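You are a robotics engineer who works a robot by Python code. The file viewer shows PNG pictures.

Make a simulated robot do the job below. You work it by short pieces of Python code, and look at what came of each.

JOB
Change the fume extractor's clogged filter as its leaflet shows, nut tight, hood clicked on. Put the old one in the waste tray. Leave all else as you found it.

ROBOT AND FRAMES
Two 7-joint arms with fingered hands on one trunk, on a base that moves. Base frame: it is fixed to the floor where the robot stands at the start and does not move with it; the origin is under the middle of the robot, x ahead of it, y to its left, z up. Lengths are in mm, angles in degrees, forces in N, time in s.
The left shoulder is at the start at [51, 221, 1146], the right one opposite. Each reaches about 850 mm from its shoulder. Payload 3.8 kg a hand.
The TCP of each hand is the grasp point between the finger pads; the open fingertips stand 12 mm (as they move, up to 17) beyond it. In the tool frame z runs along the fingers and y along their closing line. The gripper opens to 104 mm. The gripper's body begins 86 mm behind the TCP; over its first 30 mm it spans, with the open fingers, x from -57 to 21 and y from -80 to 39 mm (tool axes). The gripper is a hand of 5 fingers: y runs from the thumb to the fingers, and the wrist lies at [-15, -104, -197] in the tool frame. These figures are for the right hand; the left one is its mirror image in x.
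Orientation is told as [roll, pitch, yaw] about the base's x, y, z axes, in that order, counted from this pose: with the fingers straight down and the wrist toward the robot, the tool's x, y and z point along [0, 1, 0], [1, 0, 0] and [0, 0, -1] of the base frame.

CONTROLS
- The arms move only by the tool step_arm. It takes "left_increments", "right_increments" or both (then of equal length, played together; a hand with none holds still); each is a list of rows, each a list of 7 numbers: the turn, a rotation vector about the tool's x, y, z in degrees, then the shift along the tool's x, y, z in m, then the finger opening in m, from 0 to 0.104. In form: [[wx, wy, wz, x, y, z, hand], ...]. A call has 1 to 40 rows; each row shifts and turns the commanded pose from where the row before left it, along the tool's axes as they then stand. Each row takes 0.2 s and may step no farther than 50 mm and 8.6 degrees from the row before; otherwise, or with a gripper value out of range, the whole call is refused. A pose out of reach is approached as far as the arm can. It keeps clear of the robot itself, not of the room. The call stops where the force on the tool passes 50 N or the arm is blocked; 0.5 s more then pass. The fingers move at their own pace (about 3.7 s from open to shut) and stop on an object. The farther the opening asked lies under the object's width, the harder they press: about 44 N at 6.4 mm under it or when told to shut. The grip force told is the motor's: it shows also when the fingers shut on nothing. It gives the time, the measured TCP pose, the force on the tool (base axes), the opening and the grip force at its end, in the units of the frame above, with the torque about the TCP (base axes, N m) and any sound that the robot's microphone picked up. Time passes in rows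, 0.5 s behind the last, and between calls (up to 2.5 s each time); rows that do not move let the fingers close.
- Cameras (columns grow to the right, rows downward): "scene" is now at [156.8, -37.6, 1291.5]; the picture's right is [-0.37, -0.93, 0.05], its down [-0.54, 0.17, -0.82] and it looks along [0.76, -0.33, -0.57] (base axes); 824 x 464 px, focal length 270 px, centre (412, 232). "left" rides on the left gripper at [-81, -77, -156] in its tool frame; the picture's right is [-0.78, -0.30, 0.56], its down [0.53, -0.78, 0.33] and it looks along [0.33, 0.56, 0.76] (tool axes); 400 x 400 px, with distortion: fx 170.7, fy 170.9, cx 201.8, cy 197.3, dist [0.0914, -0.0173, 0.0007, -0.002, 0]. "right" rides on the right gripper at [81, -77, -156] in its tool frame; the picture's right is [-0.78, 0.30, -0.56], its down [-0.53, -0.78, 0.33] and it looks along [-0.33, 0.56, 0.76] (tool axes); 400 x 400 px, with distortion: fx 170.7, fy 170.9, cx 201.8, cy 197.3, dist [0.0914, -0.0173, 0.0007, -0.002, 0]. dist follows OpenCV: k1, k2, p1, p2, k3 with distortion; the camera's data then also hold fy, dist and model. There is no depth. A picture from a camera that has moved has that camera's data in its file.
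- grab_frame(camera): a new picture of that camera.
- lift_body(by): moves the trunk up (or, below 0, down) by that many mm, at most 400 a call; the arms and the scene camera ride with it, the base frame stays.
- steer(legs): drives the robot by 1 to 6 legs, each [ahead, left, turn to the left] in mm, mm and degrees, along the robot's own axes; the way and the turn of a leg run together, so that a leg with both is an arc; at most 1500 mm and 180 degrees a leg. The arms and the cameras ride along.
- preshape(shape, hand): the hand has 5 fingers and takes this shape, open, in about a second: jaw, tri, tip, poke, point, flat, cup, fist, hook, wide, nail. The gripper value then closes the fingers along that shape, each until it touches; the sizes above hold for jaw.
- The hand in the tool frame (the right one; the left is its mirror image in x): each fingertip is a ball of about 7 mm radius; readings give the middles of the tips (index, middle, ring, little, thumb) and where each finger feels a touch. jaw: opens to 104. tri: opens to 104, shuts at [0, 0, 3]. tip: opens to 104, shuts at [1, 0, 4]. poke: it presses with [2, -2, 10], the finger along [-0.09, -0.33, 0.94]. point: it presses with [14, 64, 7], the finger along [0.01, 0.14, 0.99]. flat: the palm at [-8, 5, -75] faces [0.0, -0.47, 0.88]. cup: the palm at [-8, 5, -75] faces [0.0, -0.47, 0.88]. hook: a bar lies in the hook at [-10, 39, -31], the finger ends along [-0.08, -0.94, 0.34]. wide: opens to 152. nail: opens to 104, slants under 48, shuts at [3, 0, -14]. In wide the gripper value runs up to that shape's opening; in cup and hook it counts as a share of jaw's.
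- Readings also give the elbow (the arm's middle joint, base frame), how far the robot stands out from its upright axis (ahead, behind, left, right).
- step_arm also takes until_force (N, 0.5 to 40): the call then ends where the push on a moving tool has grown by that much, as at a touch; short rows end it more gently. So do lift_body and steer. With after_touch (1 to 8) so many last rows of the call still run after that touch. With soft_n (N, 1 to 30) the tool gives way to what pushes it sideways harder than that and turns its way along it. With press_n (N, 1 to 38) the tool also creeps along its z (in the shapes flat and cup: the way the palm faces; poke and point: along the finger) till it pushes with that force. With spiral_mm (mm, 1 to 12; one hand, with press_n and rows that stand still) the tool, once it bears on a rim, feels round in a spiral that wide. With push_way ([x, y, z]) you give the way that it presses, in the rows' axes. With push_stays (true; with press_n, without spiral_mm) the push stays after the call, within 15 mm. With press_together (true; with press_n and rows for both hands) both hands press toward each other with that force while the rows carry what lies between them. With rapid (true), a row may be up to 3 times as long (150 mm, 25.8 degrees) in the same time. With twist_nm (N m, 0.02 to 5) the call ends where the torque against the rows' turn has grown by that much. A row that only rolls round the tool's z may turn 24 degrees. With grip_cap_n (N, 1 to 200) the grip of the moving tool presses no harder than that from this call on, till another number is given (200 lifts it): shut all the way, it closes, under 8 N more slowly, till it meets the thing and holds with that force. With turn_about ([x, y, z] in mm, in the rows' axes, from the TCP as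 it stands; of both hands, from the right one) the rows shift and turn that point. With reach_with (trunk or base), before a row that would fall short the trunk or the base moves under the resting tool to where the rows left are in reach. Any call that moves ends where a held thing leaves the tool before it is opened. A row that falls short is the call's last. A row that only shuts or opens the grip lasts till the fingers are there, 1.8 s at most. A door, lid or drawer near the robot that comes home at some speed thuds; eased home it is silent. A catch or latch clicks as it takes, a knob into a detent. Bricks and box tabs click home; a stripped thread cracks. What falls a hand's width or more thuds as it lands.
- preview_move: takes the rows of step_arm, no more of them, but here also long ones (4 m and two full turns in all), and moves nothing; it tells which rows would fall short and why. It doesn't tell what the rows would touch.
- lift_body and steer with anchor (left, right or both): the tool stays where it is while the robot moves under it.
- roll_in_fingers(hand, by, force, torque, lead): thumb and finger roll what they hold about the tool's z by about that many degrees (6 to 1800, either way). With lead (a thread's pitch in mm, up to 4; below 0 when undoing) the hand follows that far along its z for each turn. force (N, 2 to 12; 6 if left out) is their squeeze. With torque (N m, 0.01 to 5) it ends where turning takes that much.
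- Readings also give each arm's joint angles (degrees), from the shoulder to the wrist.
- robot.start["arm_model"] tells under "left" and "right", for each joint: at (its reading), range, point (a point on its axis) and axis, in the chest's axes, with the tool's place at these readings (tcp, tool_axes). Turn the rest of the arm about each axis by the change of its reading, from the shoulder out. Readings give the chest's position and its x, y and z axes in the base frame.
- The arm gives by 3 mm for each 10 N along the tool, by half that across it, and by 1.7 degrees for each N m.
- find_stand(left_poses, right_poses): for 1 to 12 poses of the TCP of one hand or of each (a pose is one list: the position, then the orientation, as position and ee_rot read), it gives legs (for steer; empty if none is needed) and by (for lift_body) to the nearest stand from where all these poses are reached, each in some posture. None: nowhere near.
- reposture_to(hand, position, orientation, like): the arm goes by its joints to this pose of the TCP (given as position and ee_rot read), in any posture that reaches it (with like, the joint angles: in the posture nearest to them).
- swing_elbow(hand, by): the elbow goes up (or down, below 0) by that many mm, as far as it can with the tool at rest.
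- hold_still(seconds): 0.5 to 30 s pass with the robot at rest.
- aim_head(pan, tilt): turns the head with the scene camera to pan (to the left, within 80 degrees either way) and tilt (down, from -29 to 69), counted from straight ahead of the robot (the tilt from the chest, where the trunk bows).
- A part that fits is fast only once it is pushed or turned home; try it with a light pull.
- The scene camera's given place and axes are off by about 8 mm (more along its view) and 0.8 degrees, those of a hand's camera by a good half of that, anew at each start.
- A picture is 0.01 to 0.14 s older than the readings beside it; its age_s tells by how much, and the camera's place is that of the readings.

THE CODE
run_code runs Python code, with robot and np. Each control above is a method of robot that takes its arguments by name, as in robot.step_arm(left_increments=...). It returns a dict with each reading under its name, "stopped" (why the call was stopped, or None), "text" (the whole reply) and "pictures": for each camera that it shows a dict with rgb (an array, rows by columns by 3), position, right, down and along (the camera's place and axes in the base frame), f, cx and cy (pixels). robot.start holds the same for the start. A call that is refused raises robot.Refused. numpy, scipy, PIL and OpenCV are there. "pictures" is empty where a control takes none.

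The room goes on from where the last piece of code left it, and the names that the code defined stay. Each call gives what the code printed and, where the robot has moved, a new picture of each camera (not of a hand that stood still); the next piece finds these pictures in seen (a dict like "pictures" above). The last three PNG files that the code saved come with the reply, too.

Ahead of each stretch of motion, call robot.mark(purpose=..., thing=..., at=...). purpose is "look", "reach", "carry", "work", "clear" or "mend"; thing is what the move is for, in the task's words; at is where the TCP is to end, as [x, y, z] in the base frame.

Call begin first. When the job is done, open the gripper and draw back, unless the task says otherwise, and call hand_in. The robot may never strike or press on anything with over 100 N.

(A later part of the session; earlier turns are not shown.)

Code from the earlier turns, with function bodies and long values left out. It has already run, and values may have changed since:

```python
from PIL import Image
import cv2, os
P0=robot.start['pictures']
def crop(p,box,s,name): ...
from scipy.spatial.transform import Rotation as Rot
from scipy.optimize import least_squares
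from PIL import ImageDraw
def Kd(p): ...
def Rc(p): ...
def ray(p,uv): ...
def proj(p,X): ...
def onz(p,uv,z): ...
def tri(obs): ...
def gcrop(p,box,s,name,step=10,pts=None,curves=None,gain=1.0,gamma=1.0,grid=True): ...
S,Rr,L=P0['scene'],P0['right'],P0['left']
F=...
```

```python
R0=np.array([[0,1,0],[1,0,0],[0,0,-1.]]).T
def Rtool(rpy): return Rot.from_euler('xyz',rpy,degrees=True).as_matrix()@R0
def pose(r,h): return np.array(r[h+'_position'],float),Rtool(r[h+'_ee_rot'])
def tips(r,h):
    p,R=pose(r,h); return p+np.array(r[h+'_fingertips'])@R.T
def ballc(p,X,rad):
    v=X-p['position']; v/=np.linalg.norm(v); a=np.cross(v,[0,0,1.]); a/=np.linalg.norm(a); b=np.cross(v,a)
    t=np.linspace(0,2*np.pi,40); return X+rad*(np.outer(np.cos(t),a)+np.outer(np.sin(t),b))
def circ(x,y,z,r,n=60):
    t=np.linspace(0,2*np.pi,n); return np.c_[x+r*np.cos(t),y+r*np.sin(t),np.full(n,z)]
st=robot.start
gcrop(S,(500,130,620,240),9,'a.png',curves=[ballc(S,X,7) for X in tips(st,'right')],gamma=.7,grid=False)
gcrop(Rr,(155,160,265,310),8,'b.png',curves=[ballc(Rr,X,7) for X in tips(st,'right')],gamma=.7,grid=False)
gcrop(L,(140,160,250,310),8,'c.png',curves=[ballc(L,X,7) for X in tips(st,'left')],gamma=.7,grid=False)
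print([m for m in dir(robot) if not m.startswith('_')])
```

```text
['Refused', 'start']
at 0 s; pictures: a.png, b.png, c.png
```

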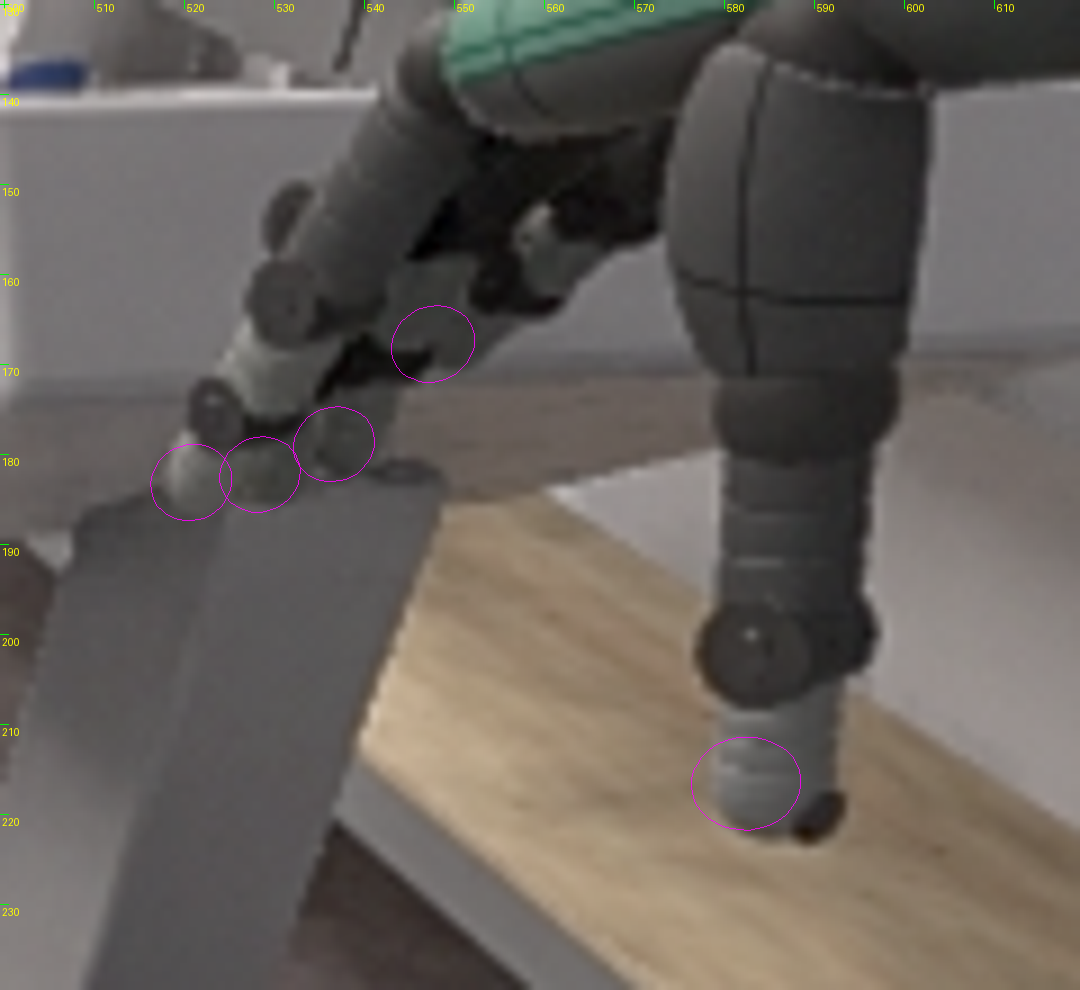

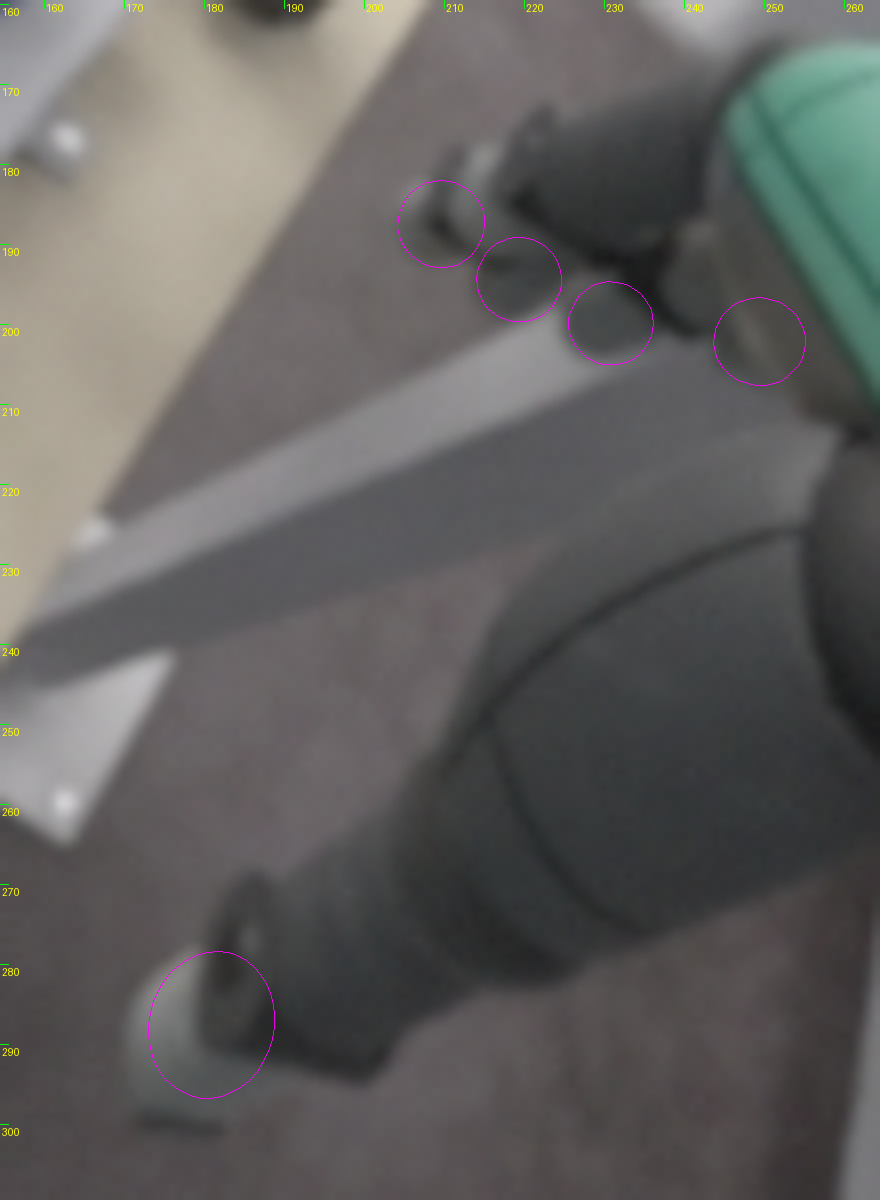

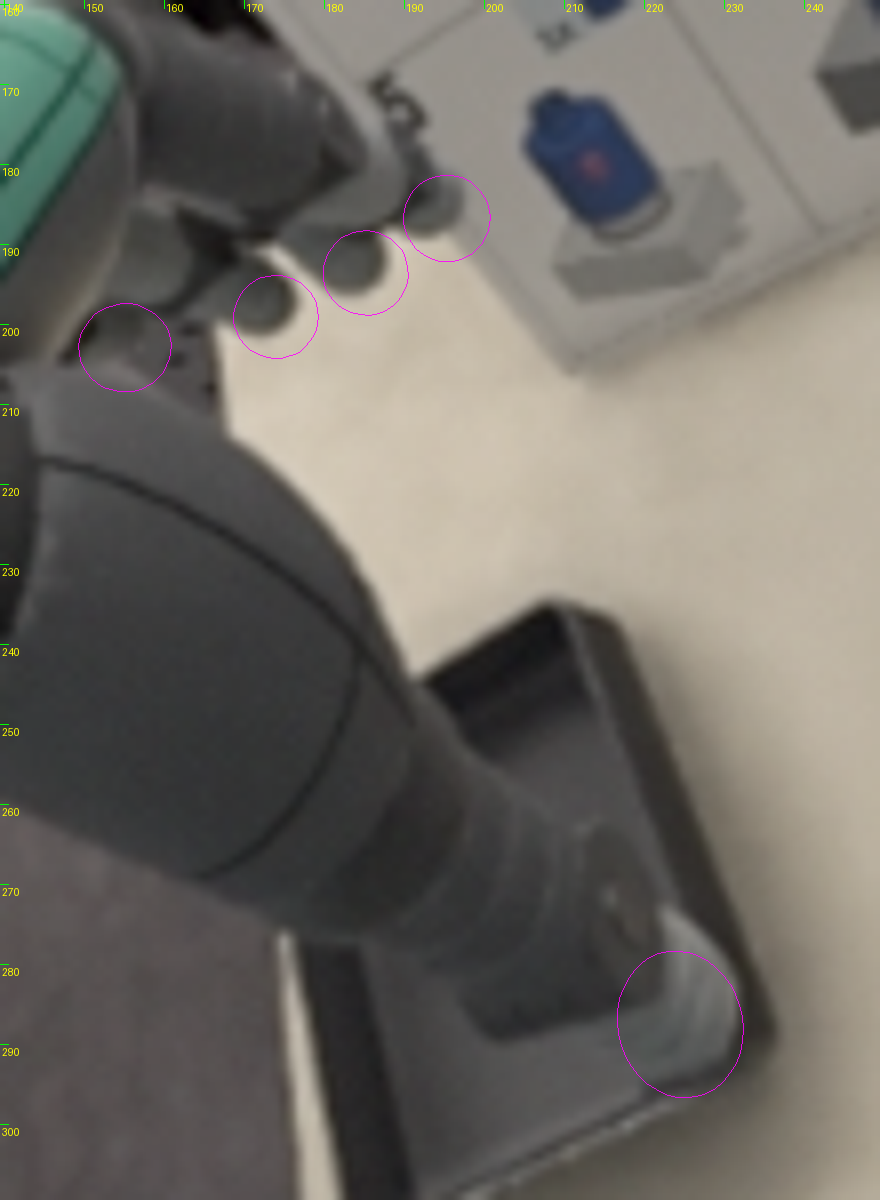

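```python
def corr(p,c):
    q=dict(p); R=Rc(p); Rn=R@Rot.from_rotvec(np.radians(c[3:])).as_matrix()
    q['position']=np.array(p['position'])+R@c[:3]; q['right'],q['down'],q['along']=Rn.T; return q
obs={ 'neck':[('scene',S,(420,187.3)),('right',Rr,(163.2,101.7))],
'boxFL':[('scene',S,(390.3,259.8)),('right',Rr,(94.5,134.5)),('left',L,(379.5,200))],
'boxFR':[('scene',S,(454,251.5)),('right',Rr,(153,181))],
'boxBL':[('scene',S,(381.7,228)),('left',L,(330.5,145))],
'screwL':[('scene',S,(380.3,260)),('left',L,(341.2,184.6))],
'newtop':[('scene',S,(441.0,208)),('right',Rr,(197.2,146.4))],
'tabBR':[('scene',S,(442,200.9)),('right',Rr,(216.3,146.7))],
'tabFR':[('scene',S,(517.5,310)),('right',Rr,(145,257))],
'tabFL':[('scene',S,(90.5,386.3)),('left',L,(180,337.3))],
'leafBL':[('scene',S,(258.3,253)),('left',L,(210.5,206.7)),('right',Rr,(13,12))],
'leafTR':[('scene',S,(413.5,124.3)),('right',Rr,(243,51))],
'leafdot':[('scene',S,(390.7,214.4)),('left',L,(333.4,114.7))],
'leafnut':[('scene',S,(395.4,160.6)),('left',L,(329,20.3)),('right',Rr,(196.5,69.1))],
'leafnut2':[('scene',S,(406.7,140.9)),('right',Rr,(221.3,61.6))],
'leafarr5':[('scene',S,(279.8,221.2)),('left',L,(213.7,180.3)),('right',Rr,(50,4.6))],
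'leafarr3':[('scene',S,(357,161.7)),('left',L,(264.7,71.3)),('right',Rr,(163.4,29.7))],
}
fixed=[('right',Rr,(219.3,194.2),tips(st,'right')[1]),('right',Rr,(230.4,199.8),tips(st,'right')[2]),
('left',L,(183.2,191.8),tips(st,'left')[1]),('left',L,(171.8,196.7),tips(st,'left')[2]),
('scene',S,(521.3,182),tips(st,'right')[0]),('scene',S,(529,181.7),tips(st,'right')[1]),('scene',S,(585,216.5),tips(st,'right')[4])]
cams=['scene','right','left']; names=list(obs)
def res(x):
    C={c:x[6*i:6*i+6] for i,c in enumerate(cams)}; X=dict(zip(names,x[18:].reshape(-1,3)))
    r=[C['scene']/[4,4,7,.5,.5,.5],C['right']/[2.3,2.3,4,.28,.28,.28],C['left']/[2.3,2.3,4,.28,.28,.28]]
    for n in names:
        for c,p,uv in obs[n]: r.append((proj(corr(p,C[c]),X[n])[0]-uv)/.5)
    for c,p,uv,Y in fixed: r.append((proj(corr(p,C[c]),Y)[0]-uv)/.8)
    r.append([(X['tabBR'][2]-X['tabFR'][2])/.5,(X['tabFL'][2]-X['tabFR'][2])/.5,(X['boxFL'][2]-X['boxFR'][2]),(X['boxFL'][2]-X['boxBL'][2])])
    return np.concatenate(r)
x0=np.r_[np.zeros(18),np.concatenate([tri([(p,uv) for c,p,uv in obs[n]])[0] for n in names])]
sol=least_squares(res,x0,loss='soft_l1')
CAL={c:sol.x[6*i:6*i+6] for i,c in enumerate(cams)}; XX=dict(zip(names,sol.x[18:].reshape(-1,3)))
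np.set_printoptions(precision=2,suppress=True,linewidth=160)
print(CAL)
for n in names: print(n,XX[n],[ (proj(corr(p,CAL[c]),XX[n])[0]-uv).round(1) for c,p,uv in obs[n]])
Sc,Rrc,Lc=corr(S,CAL['scene']),corr(Rr,CAL['right']),corr(L,CAL['left'])
zt=XX['tabFR'][2]
print('tray',tri([(Sc,(240,265.8)),(Lc,(209,234.5))]),tri([(Sc,(133.5,337)),(Lc,(183.5,313))]),[onz(Sc,uv,zt) for uv in [(146,352),(239,329),(246.5,280)]])
print('console',tri([(Sc,(455.5,168)),(Rrc,(243,133))]),tri([(Sc,(457.5,191)),(Rrc,(226.5,150))]))
gcrop(Rr,(0,0,400,400),3,'a.png',step=50)
```

```text
{'scene': array([ 3.9 ,  0.19,  2.62, -0.04, -0.52, -0.08]), 'right': array([ 0.18, -0.33,  1.63, -0.08,  0.19,  0.25]), 'left': array([1.23, 3.47, 3.39, 0.09, 0.27, 0.29])}
neck [ 634.43 -257.2  1045.43] [array([0., 0.]), array([ 0., -0.])]
boxFL [ 586.46 -177.77  905.86] [array([ 0.2, -0.1]), array([ 0.2, -0.3]), array([-0. ,  0.4])]
boxFR [ 567.05 -323.59  906.12] [array([0. , 0.6]), array([ 0.2, -0.3])]
boxBL [ 710.69 -193.57  905.9 ] [array([0.1, 0. ]), array([-0.,  0.])]
screwL [ 650.36 -172.32  854.52] [array([ 0.2, -0.1]), array([-0.1,  0.1])]
newtop [ 752.13 -380.34  912.18] [array([-0.1, -0.1]), array([-0. ,  0.1])]
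tabBR [ 898.3  -464.97  846.87] [array([0.2, 0.1]), array([-0. , -0.2])]
tabFR [ 418.96 -402.78  846.88] [array([-0.2, -0.5]), array([-0.1,  0.5])]
tabFL [511.82 314.5  846.95] [array([-0. ,  0.1]), array([ 0.2, -0.2])]
leafBL [776.18 105.88 850.01] [array([-0.3, -0.8]), array([ 0.1, -0.1]), array([-0.2,  0.5])]
leafTR [ 873.47 -331.81 1115.72] [array([-0.1, -0.6]), array([-0.2,  0.2])]
leafdot [ 762.73 -233.27  909.25] [array([-0.1,  0. ]), array([ 0., -0.])]
leafnut [ 829.05 -266.23 1033.33] [array([-0.2,  0.2]), array([ 0. , -0.1]), array([-0.1,  0. ])]
leafnut2 [ 847.79 -304.5  1078.17] [array([0. , 0.1]), array([ 0.1, -0.1])]
leafarr5 [800.99  43.   913.87] [array([0.1, 0.2]), array([0. , 0.2]), array([ 0.3, -0.2])]
leafarr3 [ 842.78 -166.57 1033.75] [array([0.1, 0.3]), array([-0.,  0.]), array([ 0.2, -0.2])]
tray (array([684.8, 124.8, 887.9]), [0.2, 0.2]) (array([550.9, 258.1, 887.6]), [1.2, 1.2]) [array([551.25, 260.13, 846.88]), array([551.1 , 123.42, 846.88]), array([683.7 , 123.48, 846.88])]
console (array([ 877.9, -486.8,  973.6]), [0.1, 0.1]) (array([ 831.7, -478.6,  914.6]), [0.6, 0.6])
at 0 s; pictures: a.png
```

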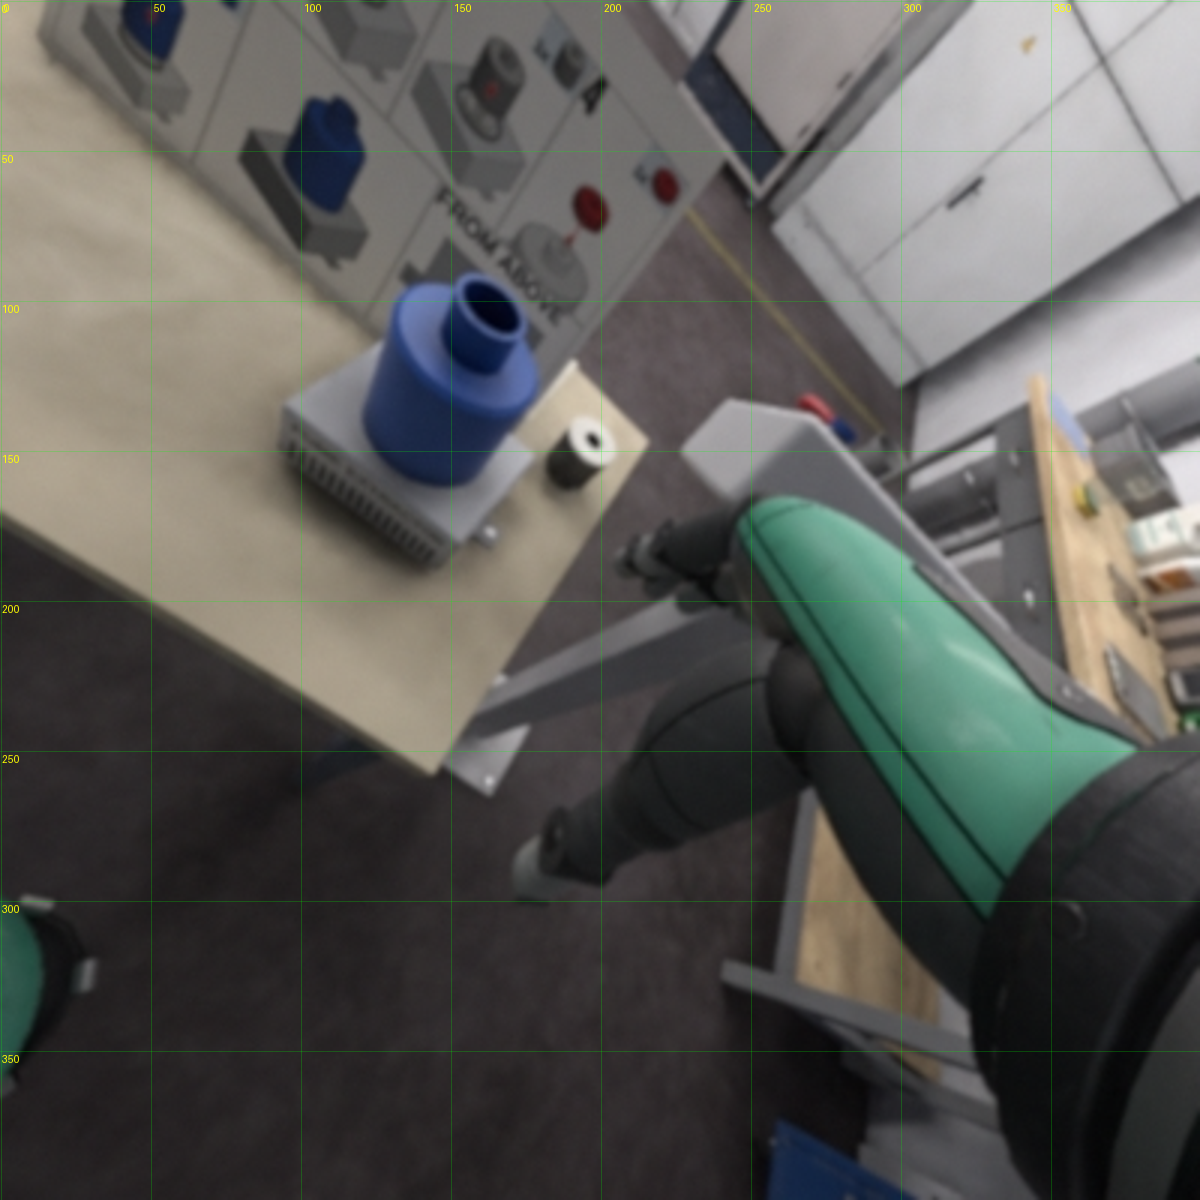

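```python
ax=np.array([635.5,-257.6])
cv=[circ(*ax,1045.4,20.5),circ(*ax,1013,20.5),circ(*ax,1003,43),circ(*ax,906,43),circ(752.1,-380.3,912.2,22),circ(752.1,-380.3,847,22)]
gcrop(Sc,(370,175,470,290),9,'a.png',curves=cv,grid=False)
gcrop(Rrc,(85,80,225,200),8,'b.png',curves=cv,grid=False)
rp=[[635,-257,1028,0,0,0],[635,-257,1160,0,0,0],[752,-380,895,0,0,0],[635,-257,950,0,0,0],[600,170,900,0,0,40],[560,-60,970,0,0,10]]
lp=[[635,-257,995,0,0,-40],[635,-257,1050,0,0,-40]]
for kw in [dict(right_poses=rp),dict(right_poses=rp[:4]),dict(right_poses=rp,left_poses=lp),dict(right_poses=rp[:4],left_poses=lp)]:
    print(robot.find_stand(**kw))
```

```text
{'stopped': None, 'text': 'legs: [[150.0, 0.0, 0.0]]\nby: 0.0', 'legs': [[150.0, 0.0, 0.0]], 'by': 0.0, 'pictures': {}}
{'stopped': None, 'text': 'legs: [[150.0, 0.0, 0.0]]\nby: 0.0', 'legs': [[150.0, 0.0, 0.0]], 'by': 0.0, 'pictures': {}}
{'stopped': None, 'text': 'legs: [[225.0, -75.0, 0.0]]\nby: 100.0', 'legs': [[225.0, -75.0, 0.0]], 'by': 100.0, 'pictures': {}}
{'stopped': None, 'text': 'legs: [[150.0, -75.0, 0.0]]\nby: 0.0', 'legs': [[150.0, -75.0, 0.0]], 'by': 0.0, 'pictures': {}}
at 0 s; pictures: scene, a.png, b.png
```

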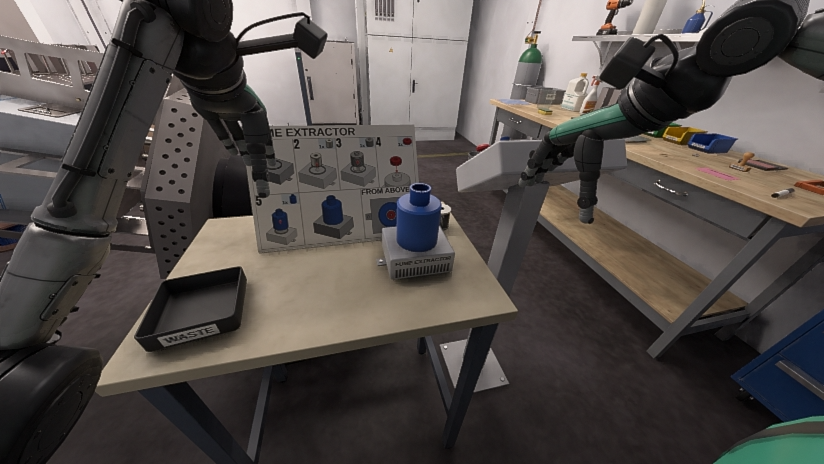

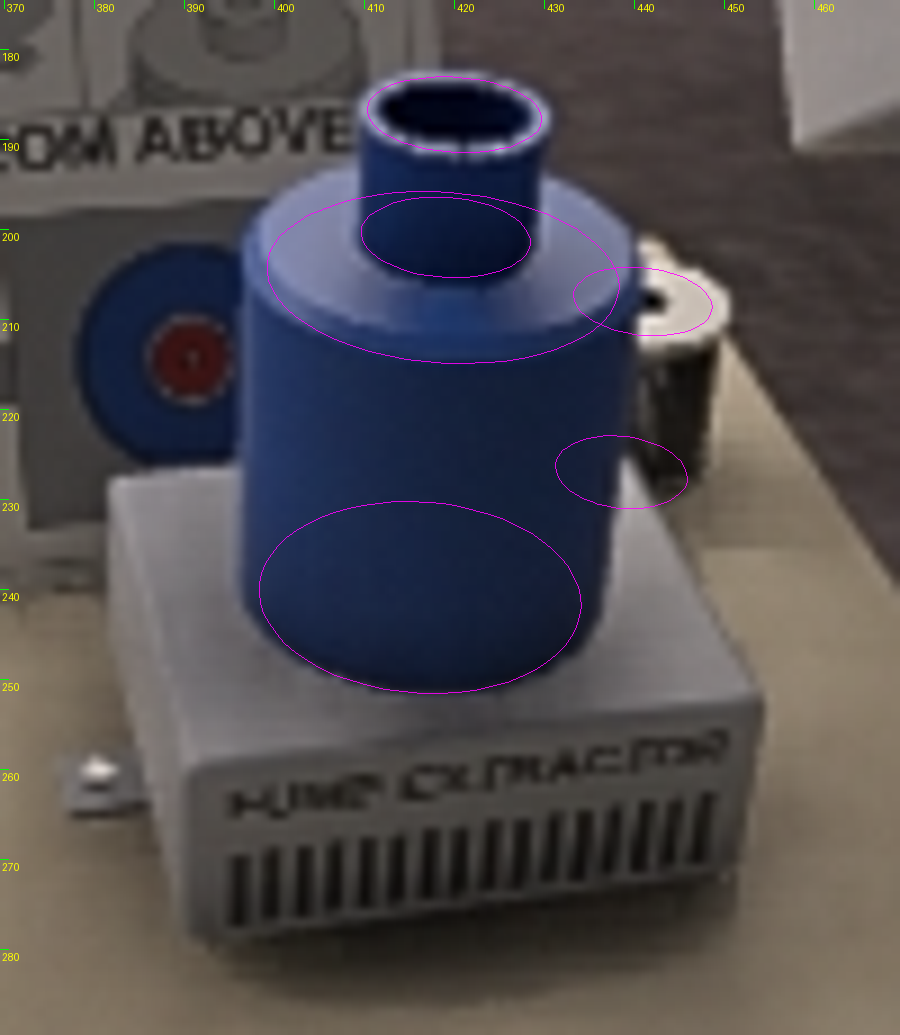

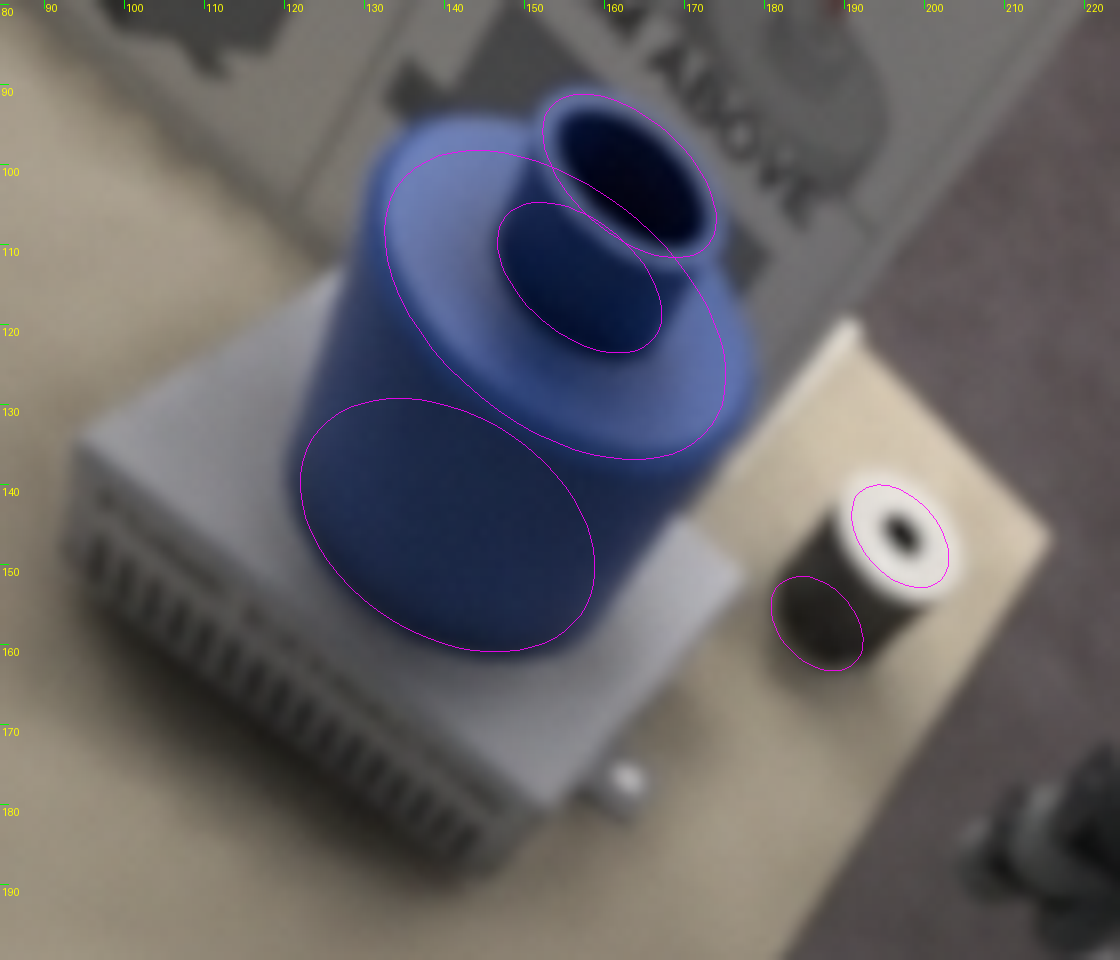

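```python
AM=robot.start['arm_model']
def rotm(a,t):
    K=np.array([[0,-a[2],a[1]],[a[2],0,-a[0]],[-a[1],a[0],0]]); return np.eye(3)+np.sin(t)*K+(1-np.cos(t))*K@K
AMn={h:{k:np.array(v,float) for k,v in AM[h].items()} for h in AM}
def fk(h,q,allp=False):
    m=AMn[h]; R=np.eye(3); t=np.zeros(3); pts=[]
    for i in range(7):
        a=m['axis'][i]/np.linalg.norm(m['axis'][i]); p=m['point'][i]; pts.append(R@p+t)
        Ri=rotm(a,np.radians(q[i]-m['at'][i])); t=t+R@(p-Ri@p); R=R@Ri
    out=(R@m['tcp']+t,R@m['tool_axes'].T)
    return out+(np.array(pts),) if allp else out
def chest(bx,by,hd,dz=0):
    Rz=Rot.from_euler('z',hd,degrees=True).as_matrix()
    return np.array([bx,by,0])+Rz@(np.array(st['chest position'])+[0,0,dz]),Rz@np.array(st['chest axes']).T
def ik(h,P,ch,q0=None,mg=6):
    m=AMn[h]; p=ch[1].T@(np.array(P[:3])-ch[0]); R=ch[1].T@Rtool(P[3:])
    lo,hi=m['range'][:,0]+mg,m['range'][:,1]-mg
    lo=lo.copy(); lo[3]=20
    q0=np.clip(m['at'] if q0 is None else q0,lo+.1,hi-.1)
    def f(q):
        a,B=fk(h,q); return np.r_[a-p,300*Rot.from_matrix(B@R.T).as_rotvec(),0.005*(q-q0)]
    s=least_squares(f,q0,bounds=(lo,hi),max_nfev=40); return s.x,np.linalg.norm(s.fun[:6])
print('base front',[onz(Rrc,uv,z) for uv in [(31,324),(15,300)] for z in (100,250)])
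for h in AM:
    pts=AMn[h]['point']; print(h,np.linalg.norm(np.diff(pts,axis=0),axis=1))
import time; t0=time.time()
for stand in [(150,-75,0),(180,-100,-8),(200,-110,-8),(200,-60,0),(200,-150,-15)]:
    ch=chest(*stand); print(stand)
    for h,nm,p in [('right','axis hi',[636,-258,1160]),('right','axis lo',[636,-258,950]),('right','new',[752,-380,892]),('right','tray',[605,175,900]),('left','axis hi',[636,-258,1160]),('left','axis lo',[636,-258,950]),('left','tray',[617,191,900])]:
        print('  ',h,nm,[ (y,int(ik(h,p+[0,0,y],ch)[1])) for y in (-60,-40,-20,0,20,40,60)])
print(time.time()-t0)
```

```text
base front [array([ 155.51, -286.52,  100.  ]), array([ 179.52, -287.74,  250.  ]), array([ 214.86, -181.56,  100.  ]), array([ 231.24, -196.24,  250.  ])]
left [ 69.    87.65 206.53 109.01 223.08  55.01]
right [ 69.1   87.54 206.59 109.   223.06  55.01]
(150, -75, 0)
   right axis hi [(-60, 12), (-40, 0), (-20, 0), (0, 0), (20, 0), (40, 0), (60, 0)]
   right axis lo [(-60, 0), (-40, 0), (-20, 0), (0, 0), (20, 0), (40, 0), (60, 0)]
   right new [(-60, 0), (-40, 0), (-20, 0), (0, 0), (20, 0), (40, 0), (60, 0)]
   right tray [(-60, 94), (-40, 69), (-20, 40), (0, 11), (20, 0), (40, 0), (60, 0)]
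   left axis hi [(-60, 0), (-40, 0), (-20, 0), (0, 0), (20, 4), (40, 33), (60, 63)]
   left axis lo [(-60, 0), (-40, 0), (-20, 0), (0, 0), (20, 0), (40, 19), (60, 46)]
   left tray [(-60, 0), (-40, 0), (-20, 0), (0, 0), (20, 0), (40, 0), (60, 0)]
(180, -100, -8)
   right axis hi [(-60, 54), (-40, 25), (-20, 0), (0, 0), (20, 0), (40, 0), (60, 0)]
   right axis lo [(-60, 47), (-40, 0), (-20, 0), (0, 0), (20, 0), (40, 0), (60, 0)]
   right new [(-60, 42), (-40, 15), (-20, 0), (0, 0), (20, 0), (40, 0), (60, 0)]
   right tray [(-60, 381), (-40, 360), (-20, 94), (0, 313), (20, 294), (40, 18), (60, 7)]
   left axis hi [(-60, 0), (-40, 0), (-20, 0), (0, 0), (20, 0), (40, 0), (60, 13)]
   left axis lo [(-60, 0), (-40, 0), (-20, 0), (0, 0), (20, 0), (40, 98), (60, 145)]
   left tray [(-60, 0), (-40, 0), (-20, 0), (0, 6), (20, 15), (40, 8), (60, 0)]
(200, -110, -8)
   right axis hi [(-60, 54), (-40, 25), (-20, 0), (0, 0), (20, 0), (40, 0), (60, 0)]
   right axis lo [(-60, 0), (-40, 0), (-20, 0), (0, 0), (20, 0), (40, 0), (60, 0)]
   right new [(-60, 0), (-40, 8), (-20, 0), (0, 0), (20, 0), (40, 0), (60, 0)]
   right tray [(-60, 154), (-40, 130), (-20, 102), (0, 73), (20, 340), (40, 285), (60, 12)]
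   left axis hi [(-60, 0), (-40, 0), (-20, 0), (0, 0), (20, 0), (40, 0), (60, 4)]
   left axis lo [(-60, 0), (-40, 0), (-20, 0), (0, 0), (20, 0), (40, 102), (60, 148)]
   left tray [(-60, 0), (-40, 0), (-20, 0), (0, 19), (20, 29), (40, 23), (60, 5)]
(200, -60, 0)
   right axis hi [(-60, 0), (-40, 0), (-20, 0), (0, 0), (20, 0), (40, 0), (60, 0)]
   right axis lo [(-60, 0), (-40, 0), (-20, 0), (0, 0), (20, 0), (40, 0), (60, 0)]
   right new [(-60, 0), (-40, 0), (-20, 0), (0, 0), (20, 0), (40, 0), (60, 0)]
   right tray [(-60, 79), (-40, 55), (-20, 28), (0, 0), (20, 0), (40, 0), (60, 0)]
   left axis hi [(-60, 0), (-40, 0), (-20, 0), (0, 0), (20, 6), (40, 35), (60, 64)]
   left axis lo [(-60, 0), (-40, 0), (-20, 0), (0, 0), (20, 0), (40, 26), (60, 52)]
   left tray [(-60, 0), (-40, 0), (-20, 0), (0, 9), (20, 11), (40, 0), (60, 0)]
(200, -150, -15)
   right axis hi [(-60, 115), (-40, 86), (-20, 57), (0, 32), (20, 14), (40, 7), (60, 12)]
   right axis lo [(-60, 0), (-40, 0), (-20, 0), (0, 0), (20, 0), (40, 0), (60, 0)]
   right new [(-60, 0), (-40, 0), (-20, 0), (0, 0), (20, 0), (40, 0), (60, 0)]
   right tray [(-60, 215), (-40, 191), (-20, 163), (0, 425), (20, 365), (40, 374), (60, 78)]
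   left axis hi [(-60, 0), (-40, 0), (-20, 0), (0, 0), (20, 0), (40, 0), (60, 239)]
   left axis lo [(-60, 0), (-40, 0), (-20, 0), (0, 0), (20, 0), (40, 88), (60, 132)]
   left tray [(-60, 0), (-40, 0), (-20, 0), (0, 14), (20, 31), (40, 33), (60, 20)]
14.05879282951355
at 0 s; pictures: none, as the robot has not moved
```

```python
print('leg FR foot',onz(Sc,(450,447),0),'leg BR',onz(Sc,(424,352),0))
for z in (150,300,450,600): print(z,onz(Lc,(329,378),z),onz(Lc,(395,366),z),onz(Rrc,(31,324),z),onz(Rrc,(15,300),z))
print(tri([(Lc,(329,378)),(Rrc,(15,300))]))
gcrop(S,(100,290,560,464),3,'a.png',step=50,gamma=.55,grid=False)
gcrop(L,(250,300,400,400),6,'b.png',step=50,gamma=.55,grid=False)
gcrop(Rr,(0,220,200,400),5,'c.png',step=50,gamma=.55,grid=False)
```

```text
leg FR foot [ 450.31 -383.08    0.  ] leg BR [ 852.98 -444.32    0.  ]
150 [208.79 185.88 150.  ] [209.68 -49.8  150.  ] [ 163.51 -286.93  150.  ] [ 220.32 -186.45  150.  ]
300 [250.08 152.77 300.  ] [250.85 -51.4  300.  ] [ 187.52 -288.14  300.  ] [ 236.71 -201.13  300.  ]
450 [291.36 119.67 450.  ] [292.02 -53.   450.  ] [ 211.52 -289.36  450.  ] [ 253.09 -215.81  450.  ]
600 [332.65  86.56 600.  ] [333.19 -54.6  600.  ] [ 235.52 -290.58  600.  ] [ 269.48 -230.49  600.  ]
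(array([ 428.6, -177.6, 1262.6]), [146.2, 146.2])
at 0 s; pictures: a.png, b.png, c.png
```

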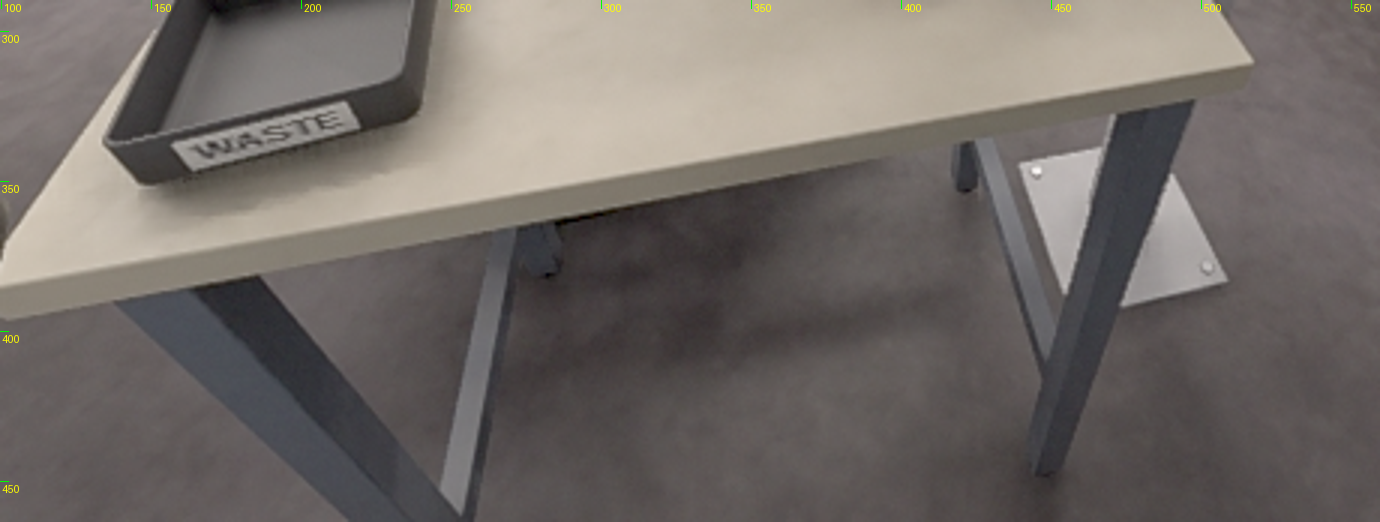

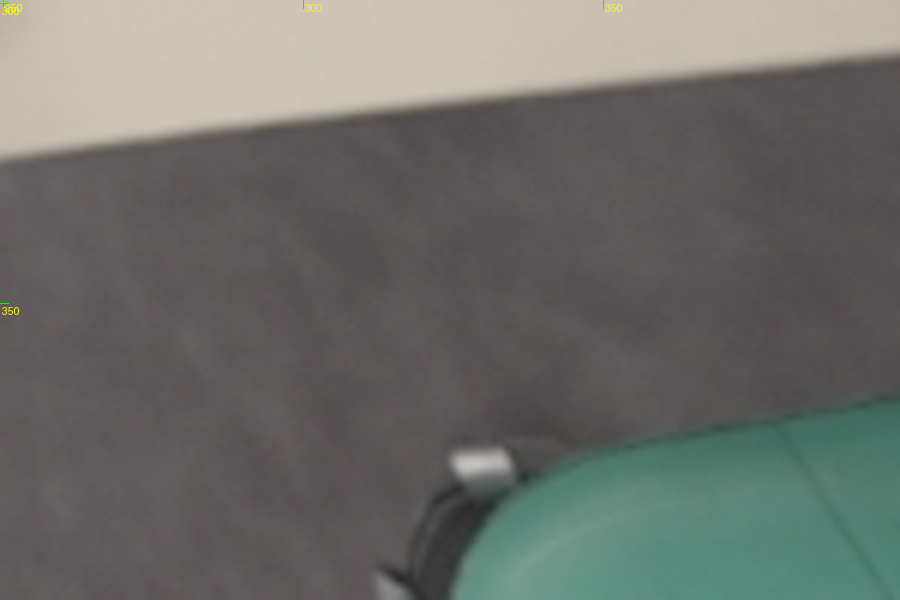

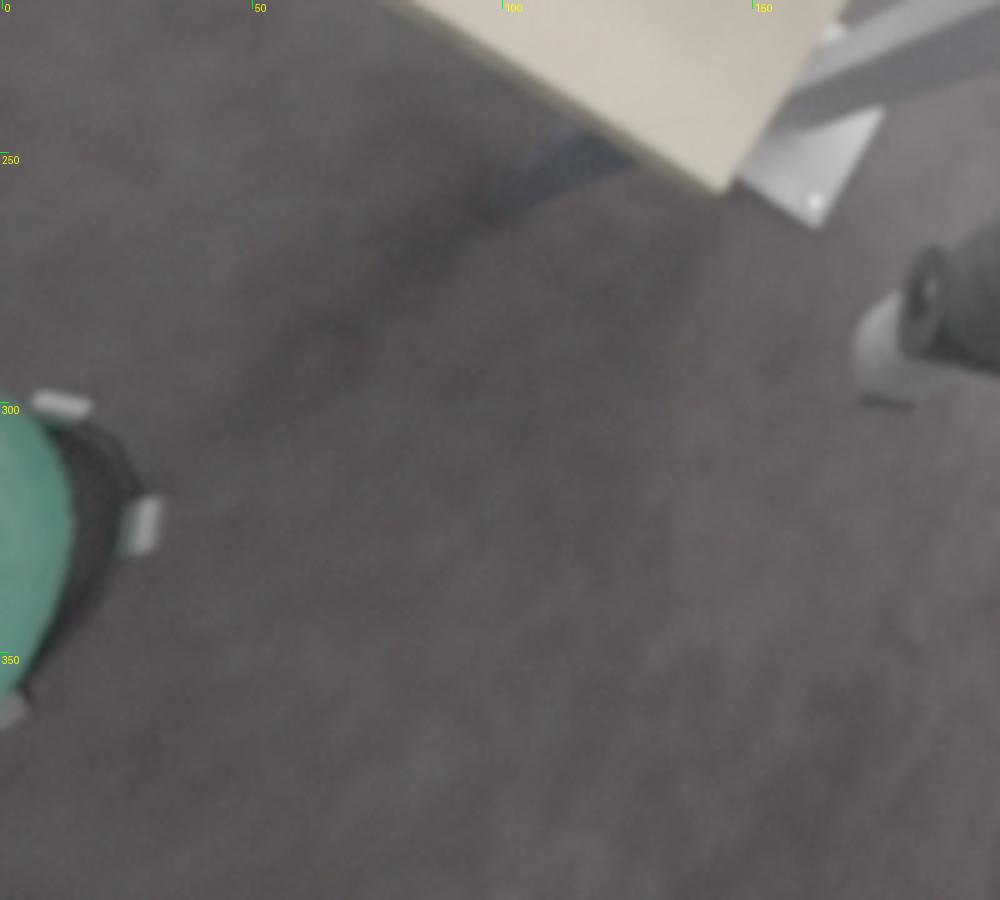

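```python
robot.mark(purpose="reach",thing="hood of the fume extractor",at=[761,-44,1121])
r=robot.steer(legs=[[165,-60,0]])
print(r['text']); last=r
```

```text
t: 2.6
left_position: [759.5, -41.6, 1121.2]
left_ee_rot: [-0.1, 0.0, 0.1]
left_wrist_force: [-0.2, -0.1, 0.5]
left_wrist_torque: [-0.03, 0.0, -0.03]
left_grip_width: 103.6
left_grasp_force: 0.1
left_shape: jaw
left_fingertips: [[-6.6, 58.3, 3.8], [10.8, 59.1, 3.8], [27.9, 60.0, 0.4], [43.5, 56.3, -19.2], [-0.1, -59.0, 2.3]]
left_joint angles: [79.5, -2.7, -29.5, 81.3, 15.3, -112.4, 32.2]
left_elbow: [499.0, 130.3, 1077.0]
right_position: [583.4, -434.2, 1114.5]
right_ee_rot: [0.0, -0.1, 0.0]
right_wrist_force: [-0.6, -0.1, -0.7]
right_wrist_torque: [-0.01, -0.05, -0.03]
right_grip_width: 103.6
right_grasp_force: 0.0
right_shape: jaw
right_fingertips: [[6.0, 57.6, 3.2], [-11.3, 58.5, 4.0], [-27.6, 59.0, -0.8], [-43.6, 58.1, -18.9], [-0.6, -58.5, 1.8]]
right_joint angles: [48.6, 109.4, -17.6, 121.5, 100.2, -68.4, 26.0]
right_elbow: [177.4, -560.5, 1229.1]
trunk travel left (down, up): [-224.0, 233.0]
robot x, y, heading: [164.7, -60.6, 0.1]
stands out: [672.0, 349.0, 350.0, 573.0]
chest position: [174.5, -60.1, 1151.0]
chest axes: [[0.9899, 0.0012, -0.142], [-0.0012, 1.0, 0.0], [0.142, 0.0002, 0.9899]]
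head pan, tilt: [-21.8, 26.9]
at 3 s; pictures: scene, right, left
```

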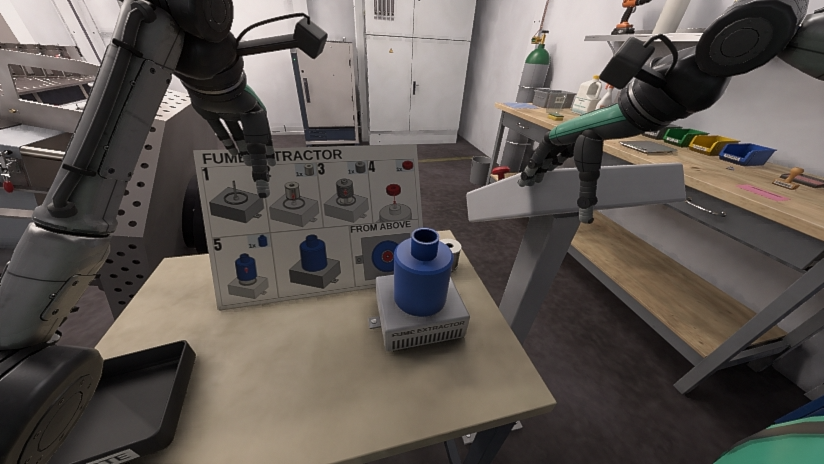

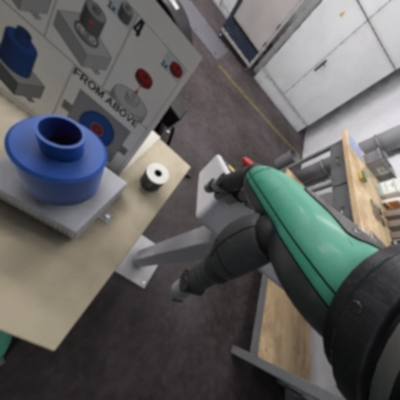

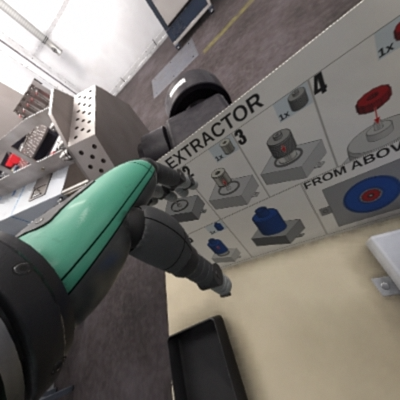

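```python
P1=dict(seen); S1,R1,L1=P1['scene'],P1['right'],P1['left']
def cc(P,c): return corr(P[c],CAL[c])
allX=np.array(list(XX.values()))
gcrop(S1,(360,215,480,360),8,'a.png',pts=proj(cc(P1,'scene'),allX),gamma=.8)
gcrop(R1,(0,55,200,245),6,'b.png',pts=proj(cc(P1,'right'),allX),gamma=.8)
gcrop(L1,(200,70,400,330),5,'c.png',pts=proj(cc(P1,'left'),allX),gamma=.8)
```

```text
at 3 s; pictures: a.png, b.png, c.png
```

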